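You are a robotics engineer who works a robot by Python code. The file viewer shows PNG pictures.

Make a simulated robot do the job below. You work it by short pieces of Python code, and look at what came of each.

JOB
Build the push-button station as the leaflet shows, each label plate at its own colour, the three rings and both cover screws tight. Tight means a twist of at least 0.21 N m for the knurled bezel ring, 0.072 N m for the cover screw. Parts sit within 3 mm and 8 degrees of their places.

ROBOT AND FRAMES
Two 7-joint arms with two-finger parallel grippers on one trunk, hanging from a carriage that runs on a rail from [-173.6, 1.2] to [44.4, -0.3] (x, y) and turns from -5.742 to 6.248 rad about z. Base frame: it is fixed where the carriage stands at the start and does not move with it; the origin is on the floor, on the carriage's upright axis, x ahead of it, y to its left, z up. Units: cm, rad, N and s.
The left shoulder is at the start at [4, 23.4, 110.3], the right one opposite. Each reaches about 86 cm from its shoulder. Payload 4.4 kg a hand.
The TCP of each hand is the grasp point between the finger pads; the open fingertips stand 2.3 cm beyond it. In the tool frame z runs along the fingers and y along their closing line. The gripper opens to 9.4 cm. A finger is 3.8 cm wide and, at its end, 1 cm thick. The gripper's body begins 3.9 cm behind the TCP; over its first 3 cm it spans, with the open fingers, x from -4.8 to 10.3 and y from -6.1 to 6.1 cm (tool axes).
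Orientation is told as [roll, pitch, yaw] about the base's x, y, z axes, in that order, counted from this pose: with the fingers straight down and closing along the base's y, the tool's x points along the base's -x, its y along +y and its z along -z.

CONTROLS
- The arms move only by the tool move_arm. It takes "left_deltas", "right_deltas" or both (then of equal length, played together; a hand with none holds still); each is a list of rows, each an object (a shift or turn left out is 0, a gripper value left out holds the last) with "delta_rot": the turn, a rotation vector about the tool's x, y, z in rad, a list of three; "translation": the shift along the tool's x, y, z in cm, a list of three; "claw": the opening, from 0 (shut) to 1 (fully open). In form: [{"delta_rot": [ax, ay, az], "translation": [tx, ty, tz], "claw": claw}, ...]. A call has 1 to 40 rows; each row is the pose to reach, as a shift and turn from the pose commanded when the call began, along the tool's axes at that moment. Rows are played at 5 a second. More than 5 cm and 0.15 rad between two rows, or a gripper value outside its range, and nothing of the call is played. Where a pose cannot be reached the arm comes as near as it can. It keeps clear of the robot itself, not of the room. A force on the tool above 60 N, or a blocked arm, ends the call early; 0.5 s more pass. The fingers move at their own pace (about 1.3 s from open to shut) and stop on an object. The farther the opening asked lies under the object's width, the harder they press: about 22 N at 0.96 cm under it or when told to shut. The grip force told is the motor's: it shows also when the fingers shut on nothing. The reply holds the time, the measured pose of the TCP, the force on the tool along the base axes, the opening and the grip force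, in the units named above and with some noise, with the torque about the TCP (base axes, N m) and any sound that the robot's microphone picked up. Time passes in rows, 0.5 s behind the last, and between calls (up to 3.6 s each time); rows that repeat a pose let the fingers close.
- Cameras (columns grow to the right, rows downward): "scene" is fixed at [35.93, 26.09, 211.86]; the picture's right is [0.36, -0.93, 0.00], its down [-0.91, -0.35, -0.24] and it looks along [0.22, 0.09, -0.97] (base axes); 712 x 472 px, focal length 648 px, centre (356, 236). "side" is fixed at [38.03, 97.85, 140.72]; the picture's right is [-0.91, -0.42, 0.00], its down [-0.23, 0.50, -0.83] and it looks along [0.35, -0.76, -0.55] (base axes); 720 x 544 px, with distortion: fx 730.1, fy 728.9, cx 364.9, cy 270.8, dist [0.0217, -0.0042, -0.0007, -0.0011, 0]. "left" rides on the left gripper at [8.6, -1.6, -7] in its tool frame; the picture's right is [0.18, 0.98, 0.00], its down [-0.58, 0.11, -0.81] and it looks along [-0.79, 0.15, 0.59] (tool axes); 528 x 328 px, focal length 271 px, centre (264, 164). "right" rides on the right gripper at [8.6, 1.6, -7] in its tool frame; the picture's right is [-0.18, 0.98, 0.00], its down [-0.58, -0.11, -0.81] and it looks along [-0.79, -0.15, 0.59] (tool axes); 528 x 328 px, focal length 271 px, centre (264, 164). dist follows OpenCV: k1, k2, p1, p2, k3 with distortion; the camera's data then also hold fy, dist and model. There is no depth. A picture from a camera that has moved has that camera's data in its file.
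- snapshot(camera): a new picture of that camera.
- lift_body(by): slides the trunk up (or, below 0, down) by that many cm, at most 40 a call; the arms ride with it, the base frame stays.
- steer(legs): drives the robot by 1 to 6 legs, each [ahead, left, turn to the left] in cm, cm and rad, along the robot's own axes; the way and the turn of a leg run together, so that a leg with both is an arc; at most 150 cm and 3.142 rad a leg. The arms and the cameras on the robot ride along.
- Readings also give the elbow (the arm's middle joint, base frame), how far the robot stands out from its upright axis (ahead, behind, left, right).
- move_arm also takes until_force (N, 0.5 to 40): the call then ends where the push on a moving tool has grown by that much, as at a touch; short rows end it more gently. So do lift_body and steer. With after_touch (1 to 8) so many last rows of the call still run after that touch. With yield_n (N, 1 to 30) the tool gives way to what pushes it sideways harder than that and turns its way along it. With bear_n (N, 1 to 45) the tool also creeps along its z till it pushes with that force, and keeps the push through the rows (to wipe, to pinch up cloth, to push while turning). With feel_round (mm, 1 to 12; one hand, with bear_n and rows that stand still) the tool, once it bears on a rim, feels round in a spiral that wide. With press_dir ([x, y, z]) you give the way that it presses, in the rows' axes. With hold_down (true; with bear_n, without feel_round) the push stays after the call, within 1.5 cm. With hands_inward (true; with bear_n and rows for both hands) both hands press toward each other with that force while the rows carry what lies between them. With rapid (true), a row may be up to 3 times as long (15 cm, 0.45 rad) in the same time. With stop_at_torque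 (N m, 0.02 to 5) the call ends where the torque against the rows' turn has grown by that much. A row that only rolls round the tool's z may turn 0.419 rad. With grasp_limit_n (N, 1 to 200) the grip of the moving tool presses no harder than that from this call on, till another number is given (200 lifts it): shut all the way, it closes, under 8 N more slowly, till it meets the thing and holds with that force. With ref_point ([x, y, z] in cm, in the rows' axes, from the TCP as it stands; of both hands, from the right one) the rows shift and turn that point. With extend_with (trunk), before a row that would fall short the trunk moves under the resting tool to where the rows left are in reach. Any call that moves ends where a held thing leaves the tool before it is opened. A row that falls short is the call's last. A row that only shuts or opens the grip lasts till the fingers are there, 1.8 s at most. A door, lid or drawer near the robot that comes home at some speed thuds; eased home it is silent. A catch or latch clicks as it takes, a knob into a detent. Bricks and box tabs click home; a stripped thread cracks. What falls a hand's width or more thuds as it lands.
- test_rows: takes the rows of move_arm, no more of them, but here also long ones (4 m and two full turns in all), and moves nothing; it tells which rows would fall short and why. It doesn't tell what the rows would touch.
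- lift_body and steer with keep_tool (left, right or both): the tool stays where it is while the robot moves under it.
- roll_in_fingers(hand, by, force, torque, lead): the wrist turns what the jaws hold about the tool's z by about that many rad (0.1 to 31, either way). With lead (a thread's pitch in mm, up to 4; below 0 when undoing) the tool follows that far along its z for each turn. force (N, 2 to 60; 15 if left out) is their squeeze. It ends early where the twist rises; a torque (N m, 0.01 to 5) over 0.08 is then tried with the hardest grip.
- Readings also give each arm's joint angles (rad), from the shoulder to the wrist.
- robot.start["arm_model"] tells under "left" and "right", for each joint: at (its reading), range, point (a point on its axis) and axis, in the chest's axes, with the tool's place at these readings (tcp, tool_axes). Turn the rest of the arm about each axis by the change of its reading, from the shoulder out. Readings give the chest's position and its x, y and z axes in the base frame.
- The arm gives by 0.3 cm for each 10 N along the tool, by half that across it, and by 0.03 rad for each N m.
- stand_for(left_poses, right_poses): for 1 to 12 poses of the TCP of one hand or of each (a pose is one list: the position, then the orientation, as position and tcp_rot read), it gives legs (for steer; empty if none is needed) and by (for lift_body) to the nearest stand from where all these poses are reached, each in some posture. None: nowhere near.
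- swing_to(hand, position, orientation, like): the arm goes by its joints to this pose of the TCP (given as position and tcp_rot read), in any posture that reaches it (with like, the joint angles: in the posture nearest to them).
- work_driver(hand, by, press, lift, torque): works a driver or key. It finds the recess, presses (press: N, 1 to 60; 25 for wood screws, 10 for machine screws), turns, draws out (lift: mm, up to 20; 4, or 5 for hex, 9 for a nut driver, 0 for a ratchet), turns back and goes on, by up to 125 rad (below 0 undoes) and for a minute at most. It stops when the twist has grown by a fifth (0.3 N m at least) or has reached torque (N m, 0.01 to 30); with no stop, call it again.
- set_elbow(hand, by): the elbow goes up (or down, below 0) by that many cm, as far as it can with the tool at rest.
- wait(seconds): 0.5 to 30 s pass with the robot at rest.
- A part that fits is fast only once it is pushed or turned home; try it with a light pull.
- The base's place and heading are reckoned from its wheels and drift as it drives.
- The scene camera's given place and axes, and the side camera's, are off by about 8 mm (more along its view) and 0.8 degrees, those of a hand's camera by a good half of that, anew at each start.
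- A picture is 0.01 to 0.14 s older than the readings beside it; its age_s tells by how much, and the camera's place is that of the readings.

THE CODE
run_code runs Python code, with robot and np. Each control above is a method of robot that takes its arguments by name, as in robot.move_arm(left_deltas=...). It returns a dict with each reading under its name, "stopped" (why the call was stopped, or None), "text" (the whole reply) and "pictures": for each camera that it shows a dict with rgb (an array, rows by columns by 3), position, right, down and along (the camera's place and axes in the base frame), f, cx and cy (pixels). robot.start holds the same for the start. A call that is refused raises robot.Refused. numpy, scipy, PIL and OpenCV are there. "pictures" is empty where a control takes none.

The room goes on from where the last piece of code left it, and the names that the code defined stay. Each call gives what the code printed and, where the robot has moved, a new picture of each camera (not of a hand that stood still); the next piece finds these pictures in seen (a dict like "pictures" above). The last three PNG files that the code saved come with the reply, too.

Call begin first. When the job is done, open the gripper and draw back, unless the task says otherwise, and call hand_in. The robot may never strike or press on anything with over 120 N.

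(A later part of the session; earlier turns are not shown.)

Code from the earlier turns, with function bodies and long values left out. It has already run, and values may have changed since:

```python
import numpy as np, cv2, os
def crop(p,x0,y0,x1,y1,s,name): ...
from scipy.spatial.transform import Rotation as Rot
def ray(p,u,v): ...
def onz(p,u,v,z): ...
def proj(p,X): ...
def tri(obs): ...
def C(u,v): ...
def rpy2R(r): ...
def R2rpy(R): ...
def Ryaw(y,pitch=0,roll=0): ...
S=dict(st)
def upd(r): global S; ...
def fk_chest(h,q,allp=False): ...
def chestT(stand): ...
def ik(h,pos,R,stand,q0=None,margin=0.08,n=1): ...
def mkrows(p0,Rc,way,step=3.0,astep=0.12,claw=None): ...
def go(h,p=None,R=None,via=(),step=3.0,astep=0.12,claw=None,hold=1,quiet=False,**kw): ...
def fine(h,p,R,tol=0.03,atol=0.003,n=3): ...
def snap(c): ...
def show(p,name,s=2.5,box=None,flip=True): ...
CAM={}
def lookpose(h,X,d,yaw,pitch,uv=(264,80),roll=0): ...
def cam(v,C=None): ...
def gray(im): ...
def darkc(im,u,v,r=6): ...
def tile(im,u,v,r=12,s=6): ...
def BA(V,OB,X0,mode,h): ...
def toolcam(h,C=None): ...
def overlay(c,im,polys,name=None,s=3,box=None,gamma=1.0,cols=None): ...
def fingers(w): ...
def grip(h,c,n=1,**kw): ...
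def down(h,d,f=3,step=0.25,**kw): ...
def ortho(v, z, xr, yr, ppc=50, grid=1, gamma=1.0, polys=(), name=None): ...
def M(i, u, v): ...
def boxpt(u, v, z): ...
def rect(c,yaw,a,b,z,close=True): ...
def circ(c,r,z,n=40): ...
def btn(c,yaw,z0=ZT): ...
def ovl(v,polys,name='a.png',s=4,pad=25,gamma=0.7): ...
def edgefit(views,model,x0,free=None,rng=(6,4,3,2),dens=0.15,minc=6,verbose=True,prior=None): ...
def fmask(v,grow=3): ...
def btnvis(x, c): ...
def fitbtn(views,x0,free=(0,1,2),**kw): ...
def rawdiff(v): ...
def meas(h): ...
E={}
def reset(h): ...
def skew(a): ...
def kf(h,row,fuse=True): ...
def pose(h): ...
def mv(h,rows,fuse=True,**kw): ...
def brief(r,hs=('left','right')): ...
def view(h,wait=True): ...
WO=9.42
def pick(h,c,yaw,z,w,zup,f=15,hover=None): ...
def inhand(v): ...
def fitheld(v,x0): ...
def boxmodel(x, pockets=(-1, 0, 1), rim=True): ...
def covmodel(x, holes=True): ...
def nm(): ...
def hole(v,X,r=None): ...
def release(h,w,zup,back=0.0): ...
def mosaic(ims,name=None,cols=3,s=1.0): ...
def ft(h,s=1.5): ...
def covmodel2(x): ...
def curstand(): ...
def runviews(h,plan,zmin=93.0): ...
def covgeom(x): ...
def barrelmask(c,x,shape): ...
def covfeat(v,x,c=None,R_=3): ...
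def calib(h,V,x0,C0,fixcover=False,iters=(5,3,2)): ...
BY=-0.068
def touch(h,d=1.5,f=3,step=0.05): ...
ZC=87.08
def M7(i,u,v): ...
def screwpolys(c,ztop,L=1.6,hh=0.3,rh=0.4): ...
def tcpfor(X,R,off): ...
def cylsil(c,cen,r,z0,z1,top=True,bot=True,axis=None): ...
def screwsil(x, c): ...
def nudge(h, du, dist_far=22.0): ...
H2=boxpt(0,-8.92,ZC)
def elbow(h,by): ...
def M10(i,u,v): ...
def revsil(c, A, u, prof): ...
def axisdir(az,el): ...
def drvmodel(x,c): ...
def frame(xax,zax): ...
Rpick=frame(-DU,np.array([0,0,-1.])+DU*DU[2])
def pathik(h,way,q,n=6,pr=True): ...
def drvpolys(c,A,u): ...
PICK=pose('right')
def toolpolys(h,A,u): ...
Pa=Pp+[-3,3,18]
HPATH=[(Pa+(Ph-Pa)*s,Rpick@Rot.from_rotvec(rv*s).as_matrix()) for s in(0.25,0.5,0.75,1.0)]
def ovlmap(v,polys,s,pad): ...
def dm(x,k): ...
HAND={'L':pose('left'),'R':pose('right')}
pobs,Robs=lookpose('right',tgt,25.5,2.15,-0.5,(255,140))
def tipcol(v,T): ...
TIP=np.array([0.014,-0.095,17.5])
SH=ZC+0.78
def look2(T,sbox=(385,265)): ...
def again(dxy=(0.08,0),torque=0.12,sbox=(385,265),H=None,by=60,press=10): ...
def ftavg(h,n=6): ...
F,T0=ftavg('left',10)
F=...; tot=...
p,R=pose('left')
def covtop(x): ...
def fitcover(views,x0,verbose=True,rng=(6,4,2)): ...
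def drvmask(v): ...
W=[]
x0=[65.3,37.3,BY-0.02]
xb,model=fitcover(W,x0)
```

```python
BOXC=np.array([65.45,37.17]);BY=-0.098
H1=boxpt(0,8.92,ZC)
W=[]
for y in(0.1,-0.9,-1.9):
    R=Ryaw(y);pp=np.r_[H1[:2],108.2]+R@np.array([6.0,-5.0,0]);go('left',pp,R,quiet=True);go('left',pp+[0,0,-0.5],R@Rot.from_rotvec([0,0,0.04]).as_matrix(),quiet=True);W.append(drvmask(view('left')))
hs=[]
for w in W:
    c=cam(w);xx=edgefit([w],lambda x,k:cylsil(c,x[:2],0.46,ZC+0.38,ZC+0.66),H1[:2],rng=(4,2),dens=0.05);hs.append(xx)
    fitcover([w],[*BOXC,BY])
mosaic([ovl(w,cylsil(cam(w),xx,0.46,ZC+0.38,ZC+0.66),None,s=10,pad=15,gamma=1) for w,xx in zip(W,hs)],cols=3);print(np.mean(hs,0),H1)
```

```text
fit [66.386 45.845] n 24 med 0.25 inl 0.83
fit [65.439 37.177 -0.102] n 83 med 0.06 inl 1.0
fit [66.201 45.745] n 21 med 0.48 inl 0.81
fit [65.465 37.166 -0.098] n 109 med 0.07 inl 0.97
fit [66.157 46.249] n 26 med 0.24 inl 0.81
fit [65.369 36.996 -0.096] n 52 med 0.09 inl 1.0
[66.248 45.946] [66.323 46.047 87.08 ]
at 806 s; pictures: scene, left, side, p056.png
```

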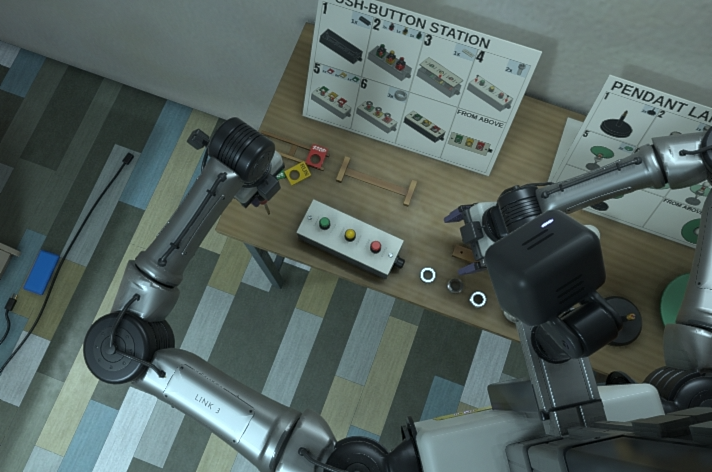

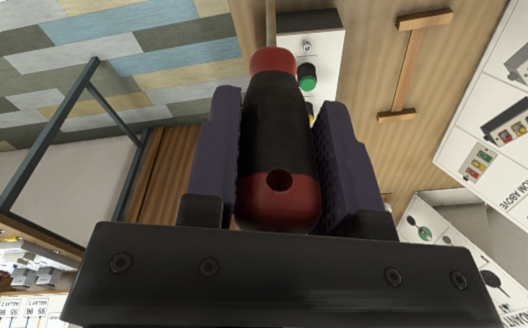

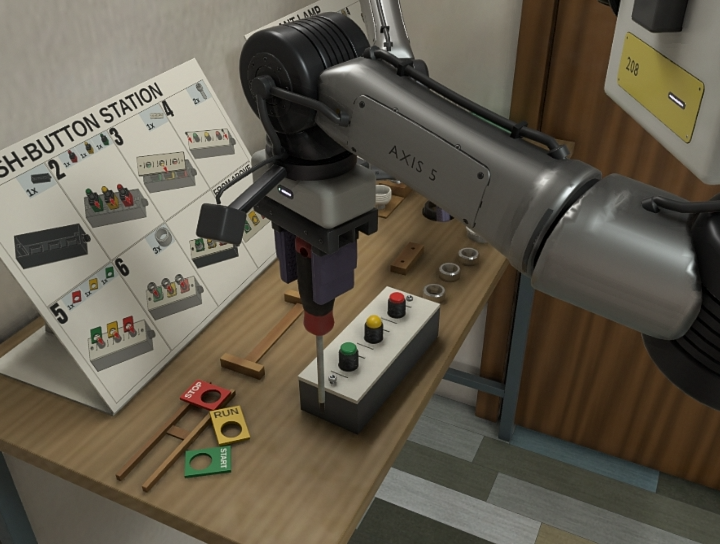

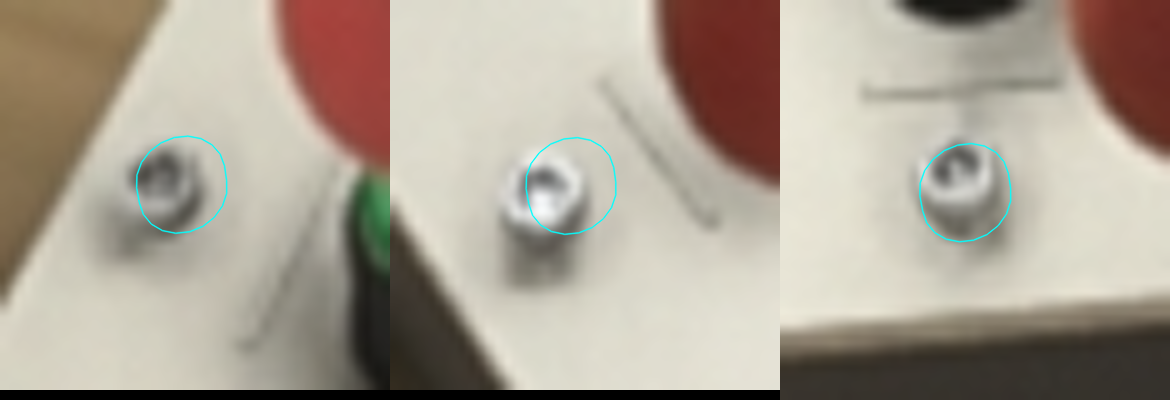

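```python
tl=[ovl(w,cylsil(cam(w),H1[:2],0.46,ZC+0.38,ZC+0.66),None,s=10,pad=15,gamma=1) for w in W]
R=Ryaw(-0.3);Tt=np.r_[H1[:2],SH+0.6]
go('left',tcpfor(Tt+[0,0,2.5],R,TIP),R,quiet=True)
if S['left_elbow'][2]<116: elbow('left',7)
go('left',tcpfor(Tt+[0,0,1.2],R,TIP),R,quiet=True);go('left',tcpfor(Tt,R,TIP),R,step=0.4,until_force=3)
mosaic(tl+look2(H1,(310,350)),cols=3)
```

```text
t=810.8 stopped=no
 left: p=[66.36, 46.12, 106.16] est=[ 66.36  46.13 106.01] rot=[0.002, -0.001, -0.298] F=[-0.2, -0.6, -0.9] mean=None T=[0.0, 0.01, 0.0] w=3.26 g=22.1
at 811 s; pictures: scene, left, side, p057.png
```

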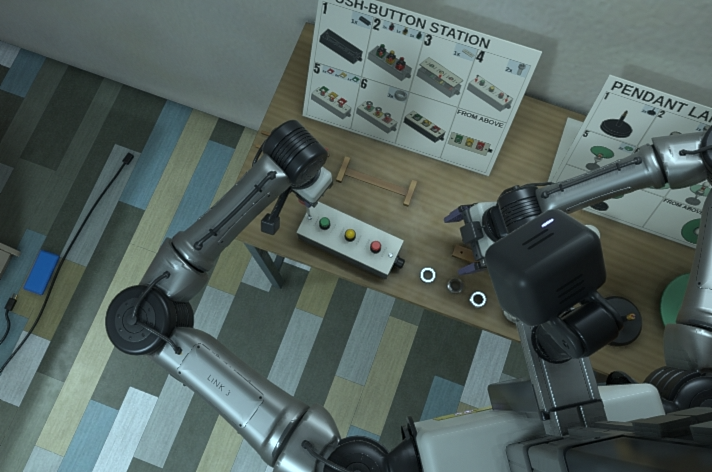

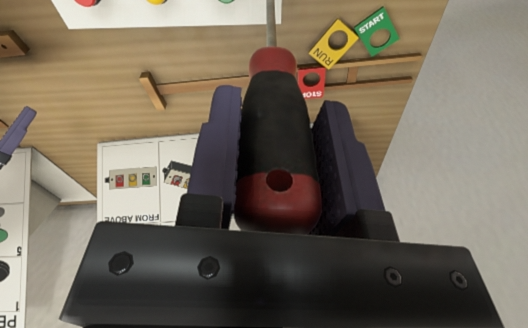

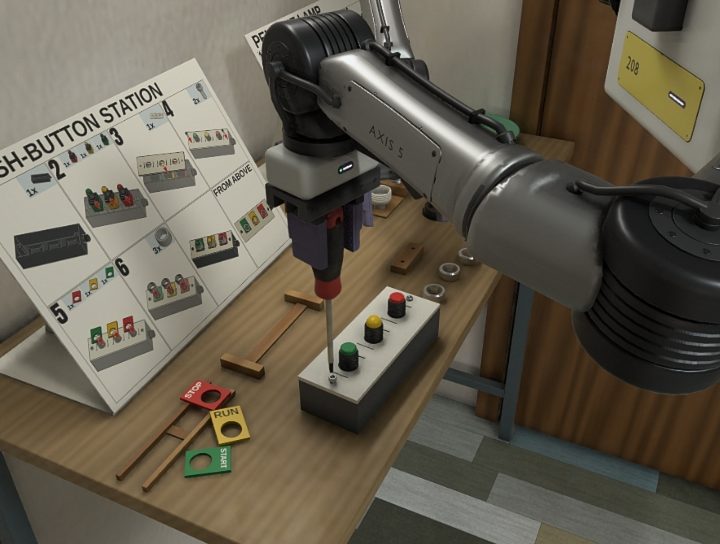

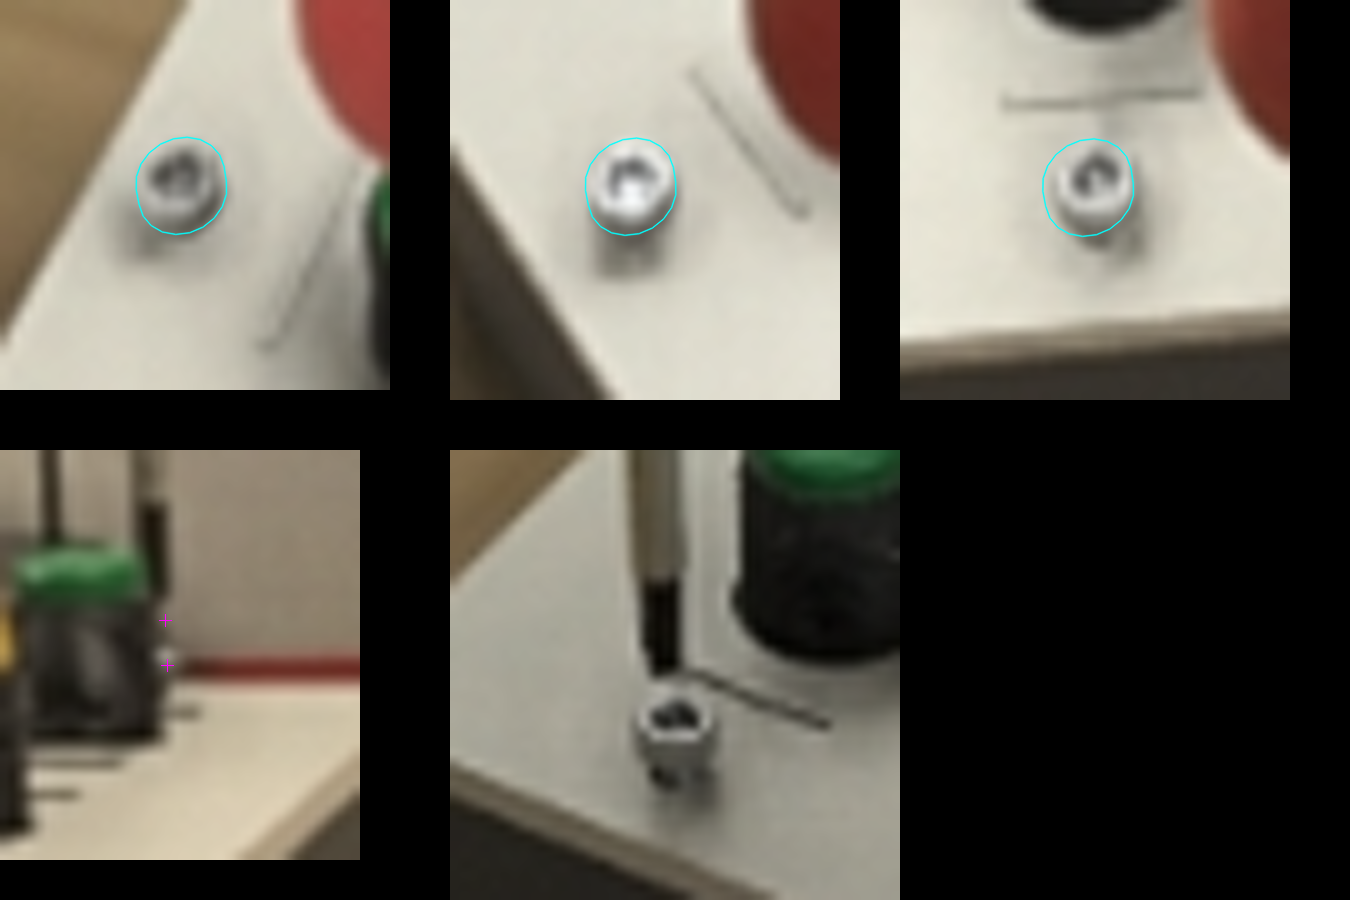

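```python
Tt=Tt+[-0.05,-0.02,0]
go('left',tcpfor(Tt+[0,0,0.8],R,TIP),R,quiet=True);go('left',tcpfor(Tt,R,TIP),R,step=0.4,quiet=True)
r=upd(robot.work_driver(hand='left',by=60,press=10,lift=4,torque=0.12));reset('left');brief(r,('left',))
mosaic(look2(H1,(310,350)),cols=2);p,R=pose('left');print(p+R@TIP-H1,S['left_joint angles'],S['left_elbow'])
```

```text
t=870.6 stopped=no
 left: p=[65.93, 46.23, 105.55] est=[ 65.93  46.23 105.55] rot=[0.001, -0.011, -2.705] F=[0.7, 0.9, -1.0] mean=None T=[0.0, -0.05, 0.01] w=3.26 g=21.8
  * turned: 14.102
[-0.587  0.178  0.971] [1.389, 0.827, -1.255, 1.873, 1.517, -1.785, -2.234] [36.35, 57.86, 115.04]
at 871 s; pictures: scene, left, side, p058.png
```

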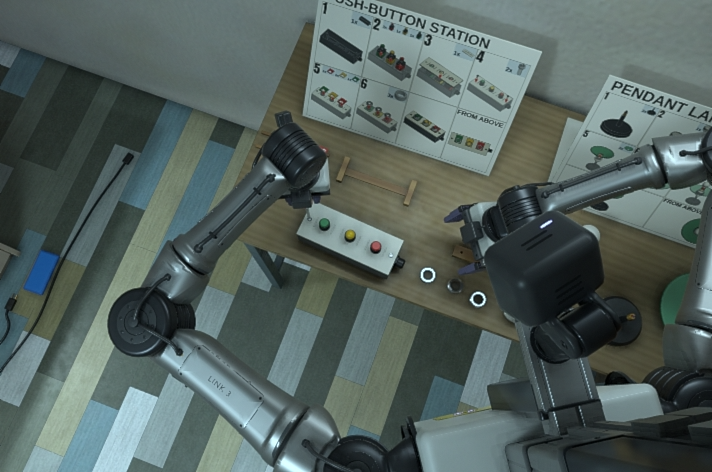

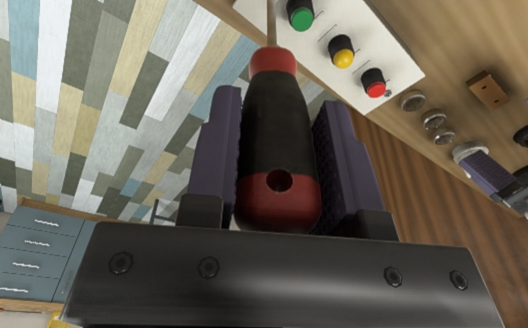

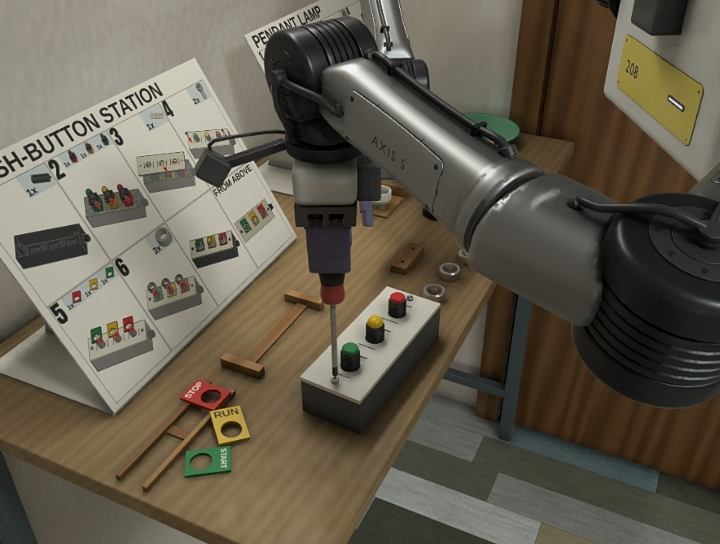

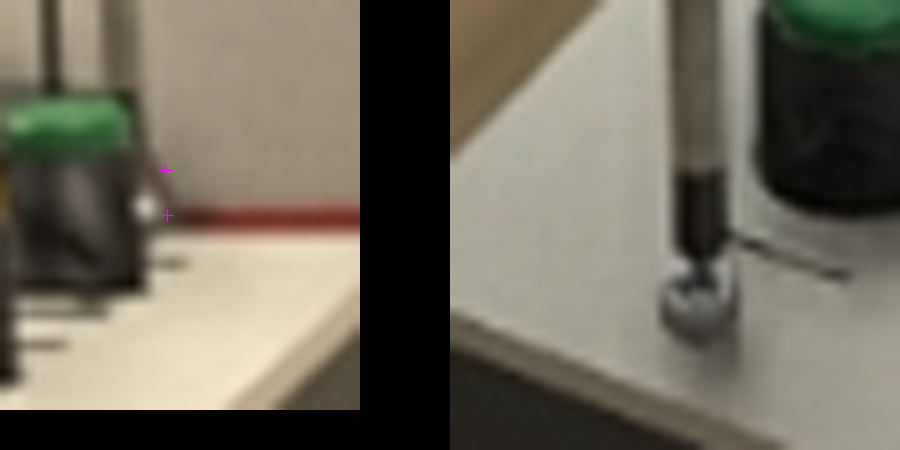

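```python
r=again(dxy=(0.08,0.0),H=H1,sbox=(310,350))
```

```text
None [36.09, 58.05, 117.31] [1.473, 0.841, -1.33, 1.88, 1.564, -1.749, -2.225] [-0.036 -0.006  0.024]
t=931.4 stopped=no
 left: p=[65.71, 45.86, 105.29] est=[ 65.71  45.86 105.29] rot=[-0.001, -0.008, -2.819] F=[0.0, 0.2, -0.7] mean=None T=[0.01, 0.0, -0.01] w=3.26 g=22.3
  * turned: 6.702
[-0.768 -0.12   0.711] [1.398, 0.829, -1.264, 1.885, 1.518, -1.784, -2.339]
at 932 s; pictures: scene, left, side, p059.png
```

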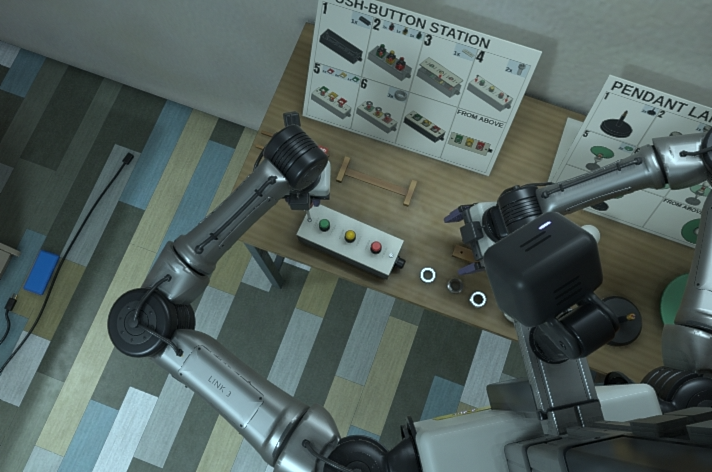

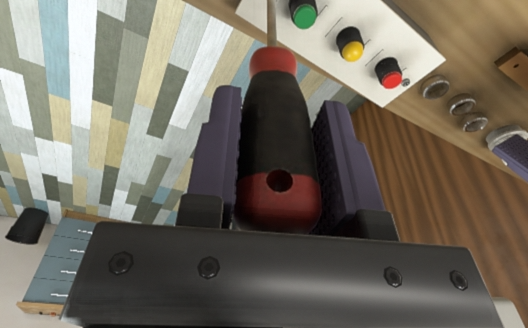

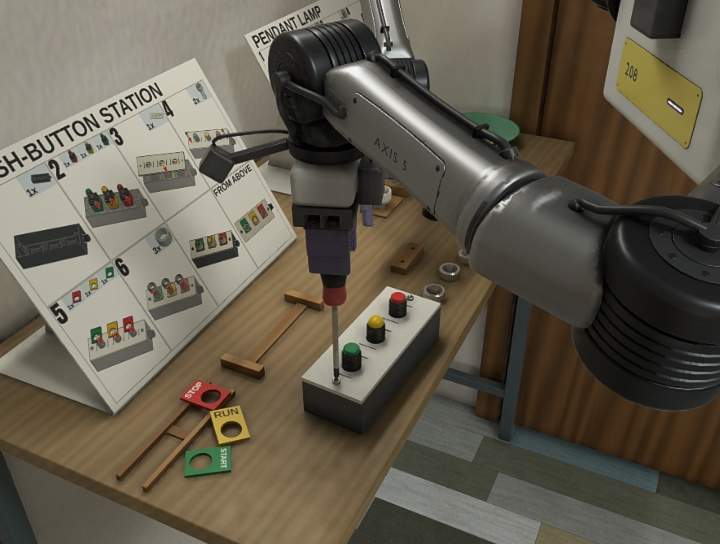

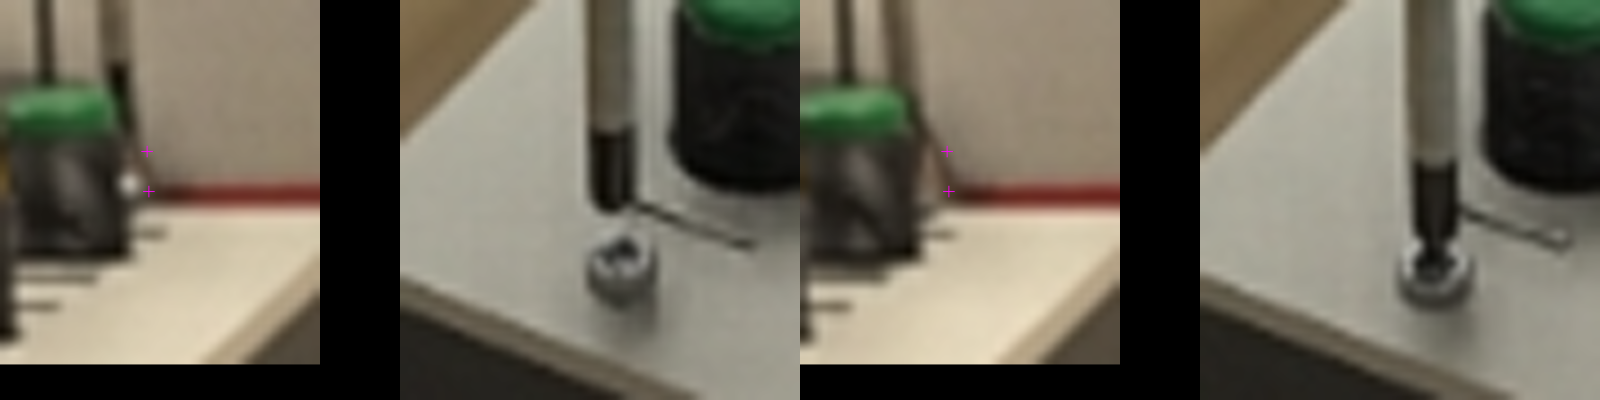

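```python
mv('left',[{'translation':[0,0,-0.35]}]*2)
r=upd(robot.work_driver(hand='left',by=60,press=10,lift=4,torque=0.12));reset('left');brief(r,('left',))
mosaic(look2(H1,(310,350)),cols=2);p,R=pose('left');print(p+R@TIP-H1,S['left_joint angles'],S['left_elbow'])
```

```text
t=986.9 stopped=the twist has grown
 left: p=[65.76, 46.08, 104.76] est=[ 65.76  46.08 104.76] rot=[-0.005, -0.006, 0.499] F=[-0.6, 0.1, 0.5] mean=None T=[0.0, 0.0, 0.0] w=3.25 g=22.0
  * turned: 3.107 | stopped: the twist has grown
[-0.396 -0.084  0.181] [1.351, 0.834, -1.243, 1.895, 1.477, -1.766, 0.974] [35.92, 58.23, 114.56]
at 987 s; pictures: scene, left, side, p060.png
```

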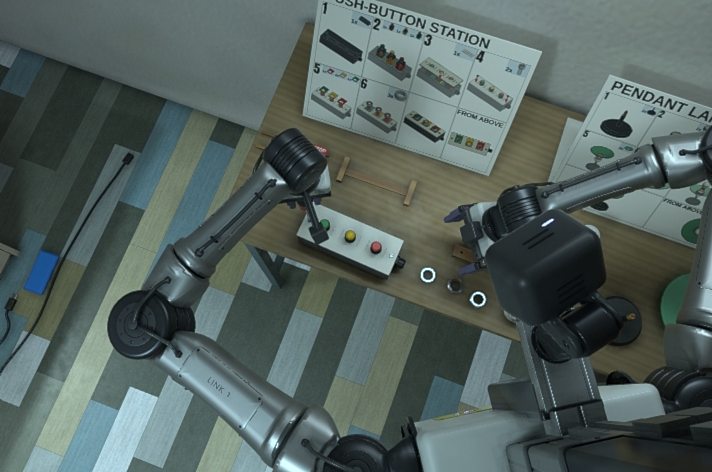

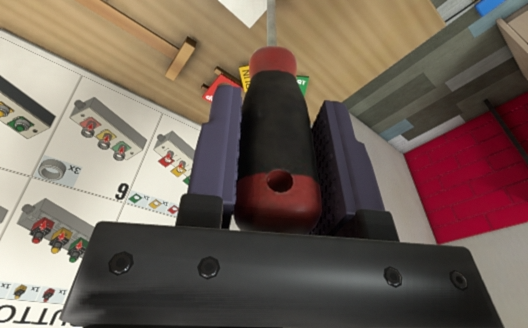

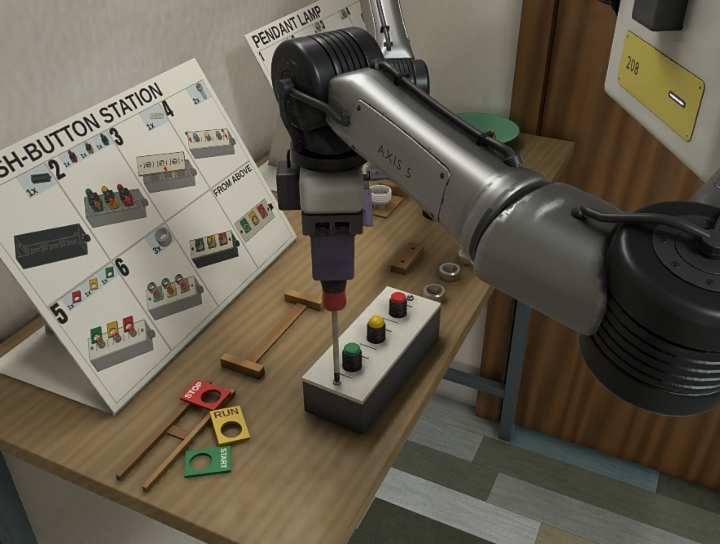

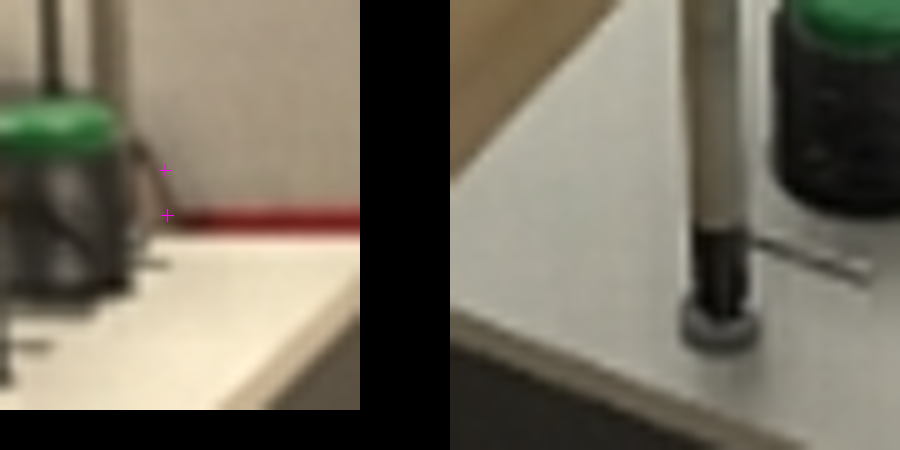

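```python
print('rest',ftavg('left',6))
r=mv('left',[{'translation':[0,0,0.15]},{'translation':[0,0,0.35]},{'translation':[0,0,0.35]}],fuse=False)
F,T0=ftavg('left',8);print('pressed',F,T0,S['left_tcp_rot'])
tot=0
for i in range(10):
    mv('left',[{'delta_rot':[0,0,0.015]}]*2,fuse=False);tot+=0.015
    F,T=ftavg('left',8);print(round(tot,3),F,T,S['left_tcp_rot'],S['left_joint angles'][6])
    if T[2]>0.10: break
```

```text
rest (array([ 0.045, -0.15 ,  0.042]), array([-0.012,  0.005,  0.   ]))
pressed [-0.699 -0.568  6.727] [-0.086  0.097  0.007] [-0.004, -0.005, 0.499]
0.015 [-0.769 -0.492  8.703] [-0.085  0.131  0.009] [-0.003, -0.004, 0.481] 0.953
0.03 [-0.726 -0.205  6.469] [-0.065  0.107  0.013] [-0.006, -0.004, 0.464] 0.934
0.045 [ 0.118 -0.185  6.18 ] [ 0.    -0.011  0.053] [-0.002, -0.013, 0.452] 0.929
0.06 [-0.644 -0.459  8.491] [-0.081  0.105  0.106] [-0.002, -0.003, 0.441] 0.911
at 1014 s; pictures: scene, left, side
```

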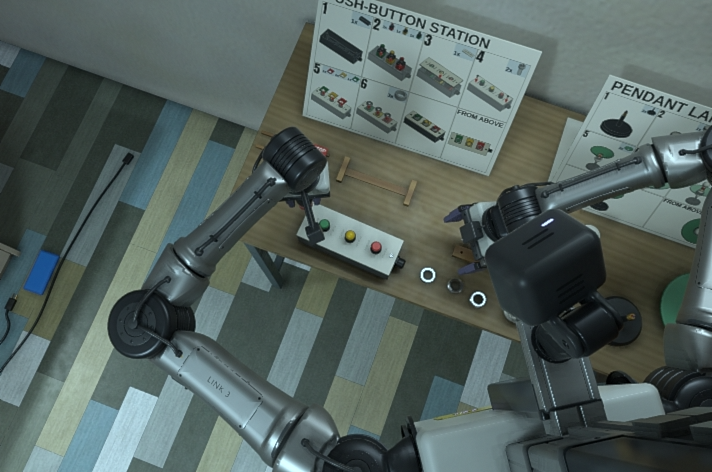

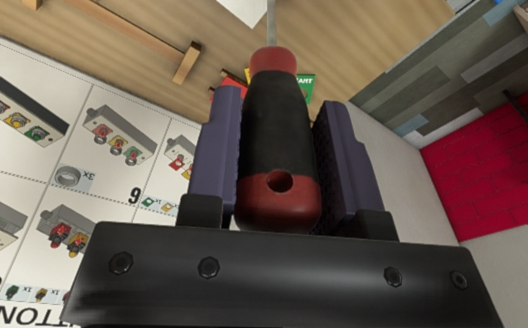

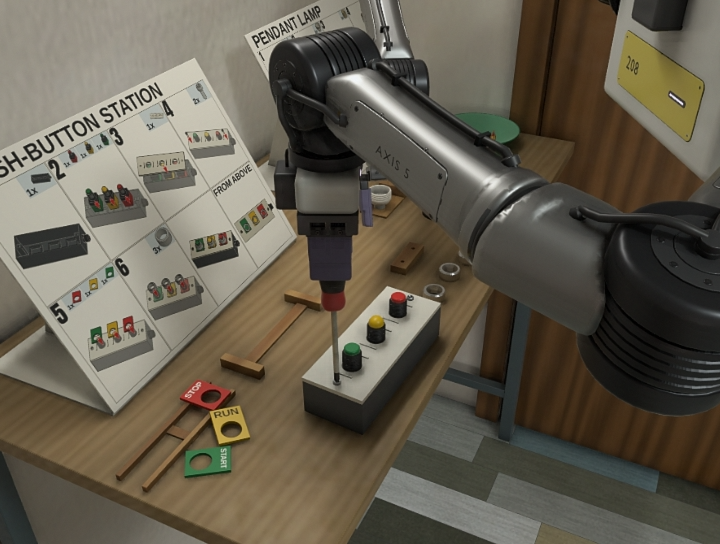

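```python
mv('left',[{'delta_rot':[0,0,0.011]}]*2,fuse=False);print(ftavg('left',12))
mv('left',[{'delta_rot':[0,0,-0.035]}]*2,fuse=False)
mv('left',[{'translation':[0,0,-0.35]}]*2,fuse=False);reset('left')
p,R=pose('left');go('left',p+[0,0,7],R,step=0.8)
# left to the hand-over pose, upright
pl,Rl=HAND['L'];prh,Rrh=HAND['R']
go('left',pl,Rl,step=2);elbow('left',6)
v2=view('left')
overlay(toolcam('left'),v2['rgb'],toolpolys('left',[0.014,-0.095,17.5],np.array([-0.014,0.095,-17.5])/17.5),nm(),s=3,box=(190,0,370,240),gamma=0.7)
pr,Rr=pose('right');pback=prh-Rrh[:,2]*8
rv=Rot.from_matrix(Rrh.T@Robs).as_rotvec()
way=[(np.array([71,18,98.]),Robs),(np.array([70.,21,103]),Rrh@Rot.from_rotvec(rv*0.6).as_matrix()),(np.array([68.,23.5,107]),Rrh@Rot.from_rotvec(rv*0.25).as_matrix()),(pback,Rrh)]
print(robot.test_rows(right_deltas=mkrows(pr,Rr,way,3,0.1))['text'])
pathik('right',[(pr,Rr)]+way,S['right_joint angles'],n=2);
```

```text
(array([-0.195, -0.418,  8.422]), array([-0.07 ,  0.042,  0.113]))
t=1023.8 stopped=no
 left: p=[65.76, 45.92, 111.7] est=[ 65.72  45.91 111.69] rot=[0.001, -0.008, 0.462] F=[0.1, -0.2, -1.2] mean=None T=[0.01, -0.01, 0.01] w=3.25 g=22.4
t=1028.4 stopped=no
 left: p=[66.58, 33.23, 112.58] est=[ 66.52  33.17 112.59] rot=[0.027, 0.004, -1.937] F=[-0.7, 0.6, -0.4] mean=None T=[-0.02, 0.0, -0.02] w=3.25 g=22.1
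None [44.07, 54.86, 117.98] [1.468, 0.604, -1.173, 2.037, 1.632, -1.892, -1.072] [-0.111  0.077 -0.04 ]
every row is in reach
0.0 [ 1.76  0.56 -2.13  2.16  1.45 -0.6  -0.01] [ 88. -16. 125.]
0.0 [ 1.8   0.55 -2.09  2.15  1.55 -0.64 -0.05] [ 88. -15. 126.]
0.0 [ 1.67  0.64 -1.91  2.24  1.14 -0.64  0.35] [ 88. -18. 122.]
0.0 [ 1.46  0.68 -1.69  2.32  0.73 -0.74  0.68] [ 88. -20. 116.]
0.0 [ 1.27  0.65 -1.54  2.38  0.39 -0.88  0.91] [ 87. -19. 111.]
0.0 [ 1.12  0.57 -1.44  2.42  0.09 -1.04  1.06] [ 86. -17. 106.]
0.23 [ 1.03  0.46 -1.46  2.43 -0.18 -1.19  1.17] [ 84. -14. 102.]
0.0 [ 0.93  0.35 -1.48  2.43 -0.43 -1.33  1.21] [ 81. -11.  98.]
at 1030 s; pictures: scene, left, side, p061.png
```

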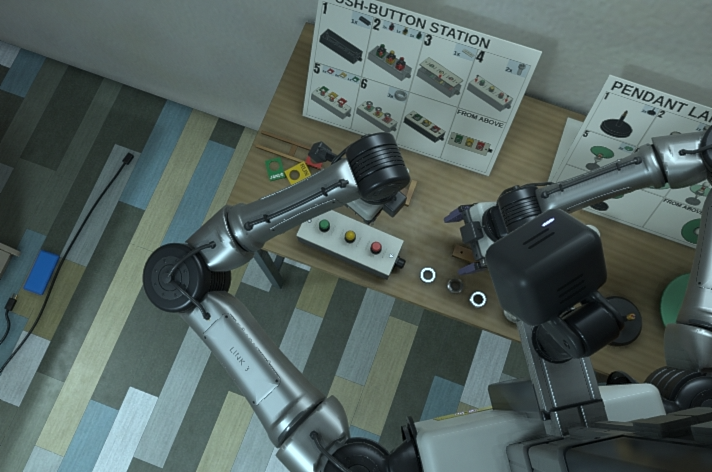

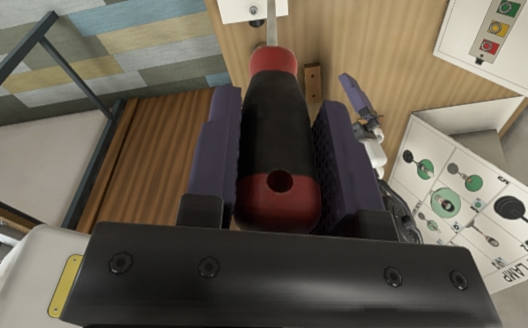

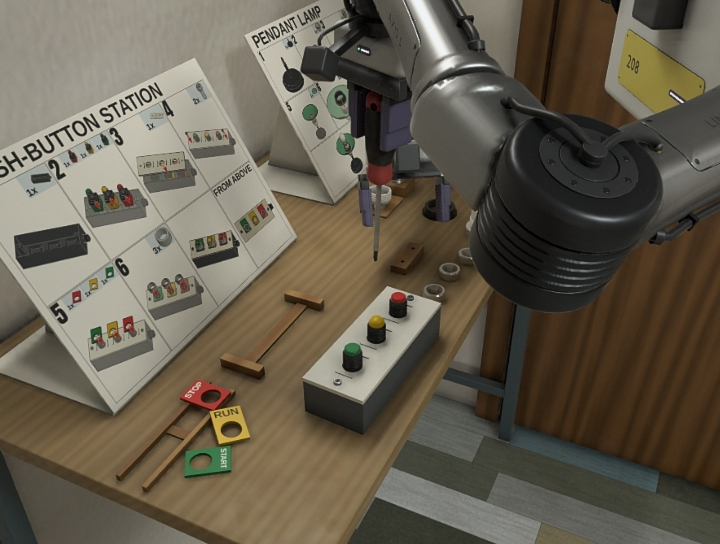

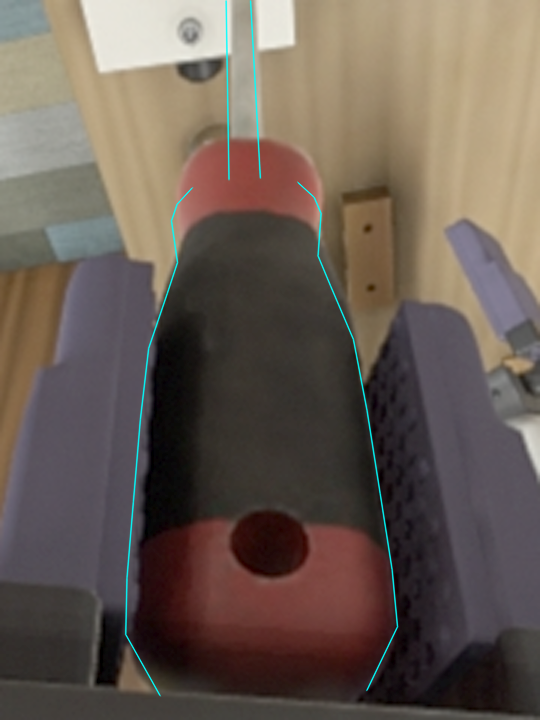

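```python
for p,R in way:
    go('right',p,R,astep=0.09,quiet=True,claw=5.6/WO);print(S['right_elbow'],S['right_joint angles'],E['right']['inn'])
    if S['right_elbow'][2]<114: elbow('right',8)
go('left',pl+[0,0,0.5],Rl@Rot.from_rotvec([0,0,0.04]).as_matrix(),quiet=True);go('left',pl,Rl,quiet=True)
go('right',prh-Rrh[:,2]*5,Rrh,quiet=True)
go('right',prh,Rrh,step=0.5,until_force=3)
v=view('right')
overlay(toolcam('right'),v['rgb'],toolpolys('right',[12.9,0,1.15],[-1,0,0]),nm(),s=3,box=(100,0,400,220),gamma=0.7);
```

```text
[87.98, -15.35, 125.93] [1.805, 0.545, -2.086, 2.154, 1.543, -0.634, -0.038] [ 0.03  -0.1    0.     0.004 -0.003 -0.005]
[88.57, -19.6, 118.07] [1.536, 0.667, -1.773, 2.321, 0.691, -0.698, 0.766] [ 0.04   0.03   0.03   0.001  0.002 -0.006]
[86.51, -16.62, 107.79] [1.196, 0.565, -1.513, 2.412, 0.072, -1.033, 1.145] [ 0.13  -0.05   0.04  -0.002  0.003 -0.   ]
None [87.96, -15.1, 114.55] [1.443, 0.552, -1.761, 2.416, -0.017, -1.03, 1.417] [-0.118 -0.018  0.069]
[84.67, -8.24, 106.36] [1.213, 0.333, -1.724, 2.431, -0.419, -1.456, 1.485] [-0.064 -0.205 -0.048  0.004 -0.002  0.   ]
None [85.62, -4.99, 114.8] [1.47, 0.267, -1.944, 2.431, -0.377, -1.566, 1.749] [-0.065 -0.158 -0.035]
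t=1042.7 stopped=no
 right: p=[65.95, 32.12, 108.09] est=[ 65.98  31.99 108.02] rot=[-2.844, -1.566, -2.237] F=[0.1, -0.1, 1.0] mean=None T=[0.02, -0.01, 0.01] w=5.59 g=0.1
at 1043 s; pictures: scene, right, side, p062.png
```

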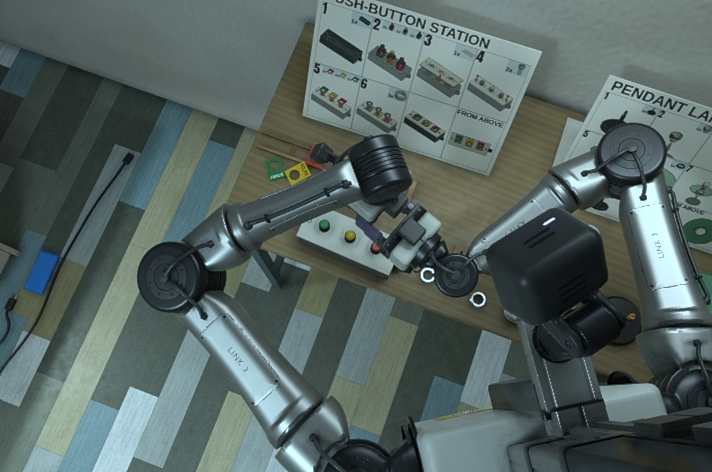

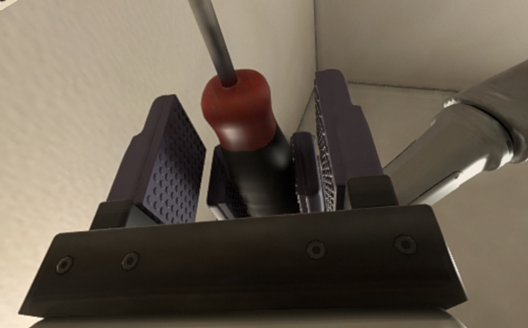

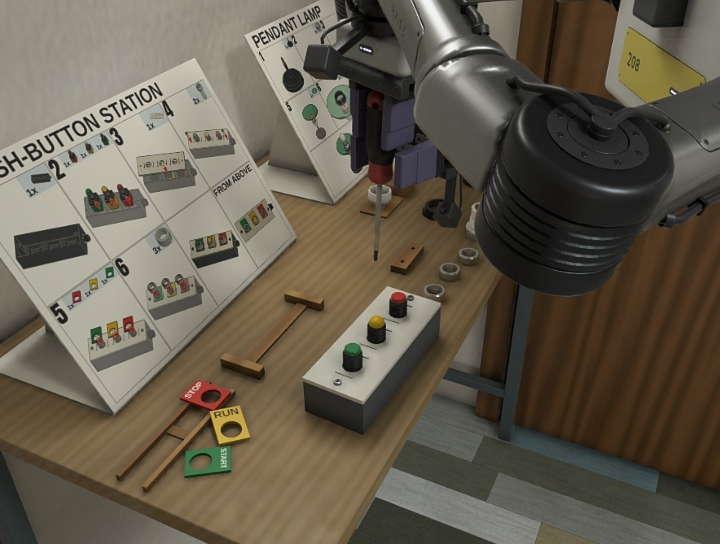

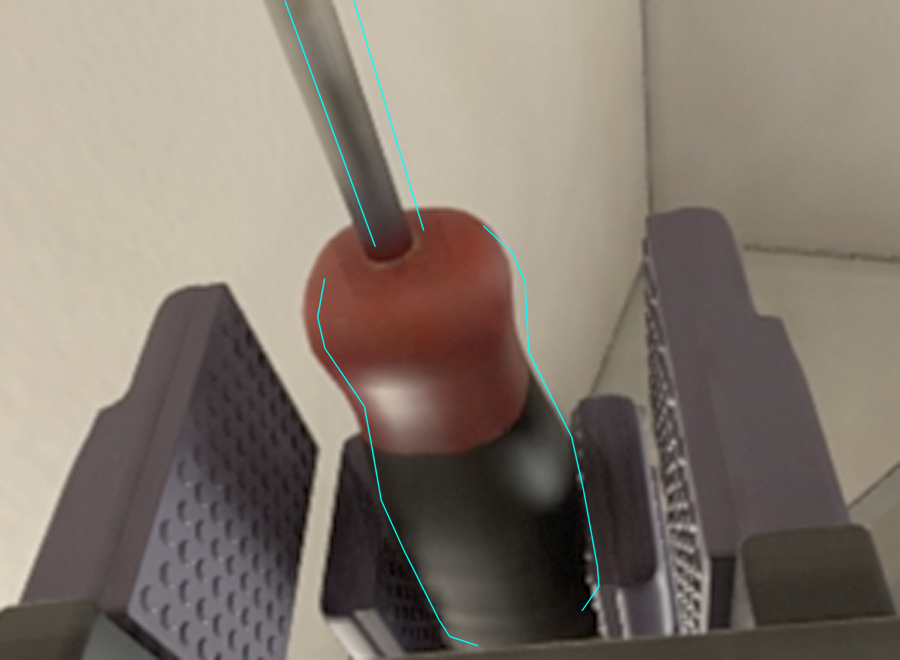

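```python
r=mv('right',[{'claw':0.0}]*3,grasp_limit_n=200);brief(r)
r=mv('left',[{'claw':5.4/WO}]*2);brief(r,('left',))
p,R=pose('left');go('left',p-R[:,2]*9,R,step=1.5,quiet=True)
go('left',[64,56,112],Ryaw(-0.5),quiet=True)
v=view('right')
overlay(toolcam('right'),v['rgb'],toolpolys('right',[12.9,0,1.15],[-1,0,0]),nm(),s=3,box=(100,0,400,220),gamma=0.7)
for p,R in HPATH[::-1][1:]+[(Pa,Rpick)]:
    r=go('right',p,R,astep=0.08,quiet=True);print(S['right_elbow'],S['right_joint angles'],E['right']['inn'])
    if S['right_elbow'][2]<114: elbow('right',8)
go('right',PICK[0]+[0,0,2.0],PICK[1],via=[(PICK[0]+[0,0,9],PICK[1])],step=1.5);print(S['right_elbow'])
```

```text
t=1044.6 stopped=no
 left: p=[66.37, 33.06, 112.54] est=[ 66.4   33.08 112.55] rot=[0.025, 0.015, -1.941] F=[-0.5, -0.4, -1.3] mean=[-0.65, 0.28, -0.97] T=[-0.01, 0.0, -0.01] w=3.25 g=22.4
 right: p=[66.05, 31.88, 108.08] est=[ 65.98  31.99 108.02] rot=[-2.947, -1.567, -2.135] F=[1.6, -0.9, 0.0] mean=[0.66, -0.21, -0.14] T=[0.01, 0.02, 0.0] w=3.1 g=21.9
t=1045.8 stopped=no
 left: p=[66.37, 33.06, 112.54] est=[ 66.4   33.08 112.55] rot=[0.025, 0.015, -1.941] F=[-1.1, 0.4, -0.6] mean=[-0.33, 0.23, -0.3] T=[-0.02, 0.0, 0.02] w=5.34 g=0.1
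[86.6, -6.71, 123.55] [1.698, 0.318, -1.937, 2.255, 0.14, -1.089, 1.655] [-0.1    0.076 -0.061  0.004  0.     0.003]
[85.05, -8.45, 131.94] [1.955, 0.332, -2.082, 2.22, 0.654, -0.764, 1.384] [ 0.031  0.001  0.047  0.004 -0.001 -0.001]
[80.49, -6.64, 139.8] [2.197, 0.213, -2.3, 2.11, 1.442, -0.504, 0.724] [ 0.081 -0.103  0.006  0.005 -0.     0.002]
[81.98, -6.08, 137.15] [2.112, 0.225, -2.236, 1.965, 1.941, -0.88, 0.112] [ 0.012 -0.028 -0.135  0.003  0.001 -0.   ]
t=1060.8 stopped=no
 right: p=[76.66, 17.48, 86.46] est=[76.67 17.51 86.47] rot=[-0.002, -0.053, 1.873] F=[0.2, -0.7, 0.0] mean=None T=[0.01, 0.01, 0.0] w=3.1 g=22.3
[87.1, -8.03, 121.21]
at 1061 s; pictures: scene, right, left, side, p063.png
```

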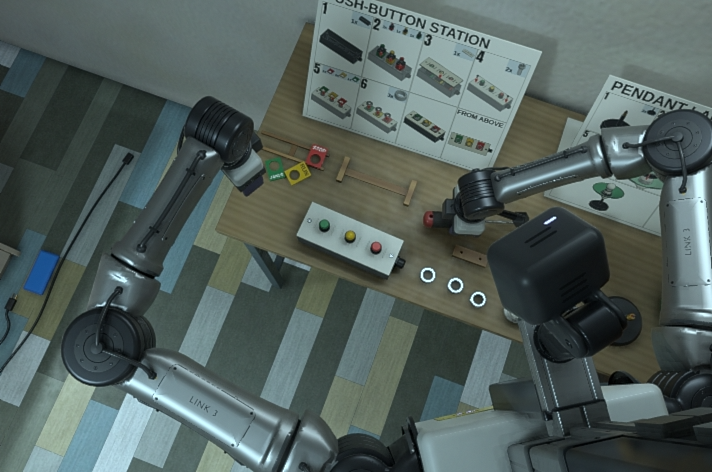

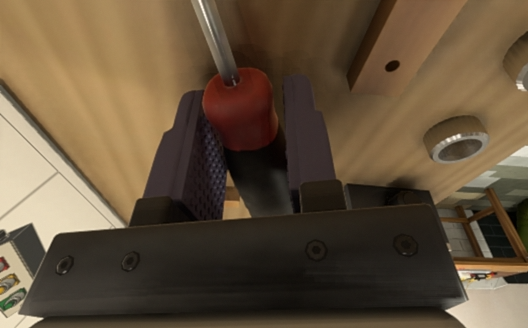

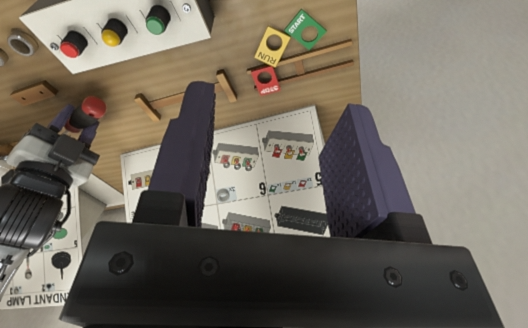

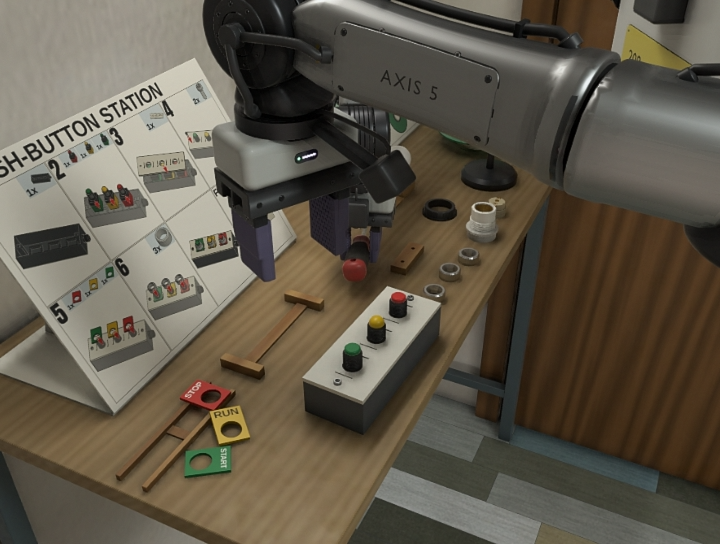

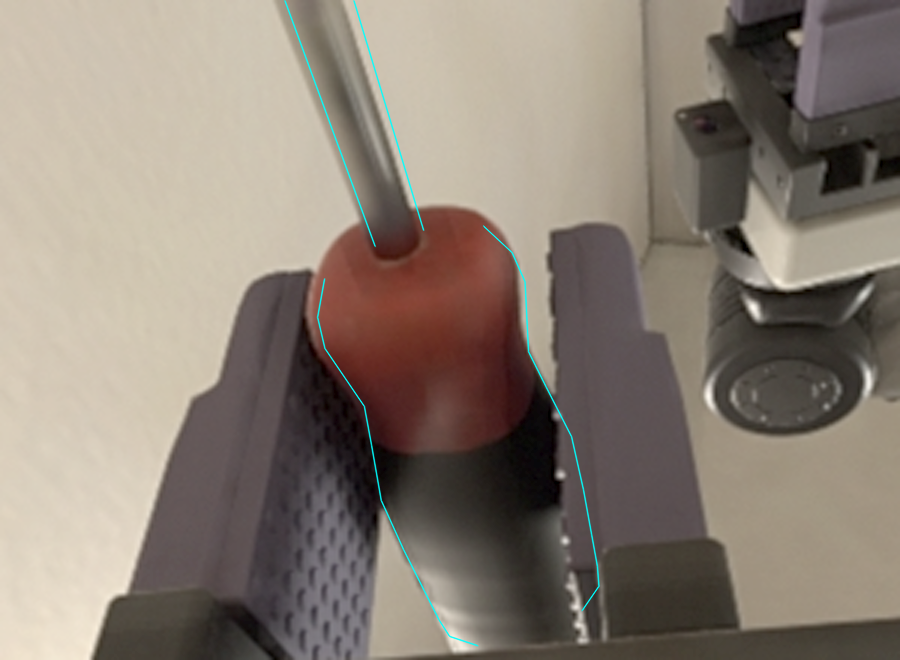

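```python
r=down('right',2.4,f=2.5,step=0.1)
r=mv('right',[{'claw':5.0/WO}]*2);brief(r,('right',))
p,R=pose('right');go('right',p+[0,0,5],R,step=1,quiet=True)
go('right',[74,12,103],Ryaw(1.2),quiet=True);print(S['right_elbow'],S['right_joint angles'])
go('left',[70,55,97],Ryaw(-0.3),claw=1,quiet=True)
Xp=[76.5,54.5,82.5]
plan=[(Xp,18,-0.5,0.0,(264,80)),(Xp,18,0.2,0.55,(264,90)),(Xp,18,1.2,0.0,(264,80)),(Xp,19,2.2,0.1,(264,80)),(Xp,18,0.5,-0.2,(264,80)),(Xp,18,-1.4,0.1,(264,80)),(Xp,19,-2.4,0.0,(264,80))]
for X,d,y,pt,uv in plan: p,R=lookpose('left',X,d,y,pt,uv);print(p,p+R@CAM['left'][0])
```

```text
t=1065.8 stopped=stopped in row 22 (right hand): the force on the tool changed by as mu
 right: p=[76.69, 17.51, 84.52] est=[76.67 17.51 84.52] rot=[-0.002, -0.053, 1.873] F=[-0.2, 0.1, -0.2] mean=None T=[-0.02, -0.02, 0.01] w=3.1 g=21.6
  * stopped in row 22 (right hand): the force on the tool changed by as much as was asked; the commanded pose now lies on the row's line, as far along as the tool got
t=1067.0 stopped=no
 right: p=[76.68, 17.5, 84.55] est=[76.67 17.51 84.52] rot=[-0.001, -0.044, 1.873] F=[-0.2, 0.3, -0.4] mean=[-0.06, 0.25, -0.26] T=[0.03, 0.02, 0.02] w=5.0 g=0.0
[86.9, -15.43, 131.73] [1.95, 0.527, -2.046, 2.19, 1.688, -1.161, 0.913]
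[75.022 55.489 90.462] [66.341 57.894 96.967]
[78.494 54.978 90.146] [ 74.906  52.158 100.276]
[75.71  52.907 90.462] [74.443 43.989 96.967]
[77.321 53.28  91.458] [83.733 47.956 98.805]
[73.512 53.049 89.952] [65.818 46.508 94.584]
[76.493 55.48  90.6  ] [73.098 63.092 97.947]
[78.275 56.052 91.266] [83.357 63.489 97.77 ]
at 1072 s; pictures: scene, right, left, side
```

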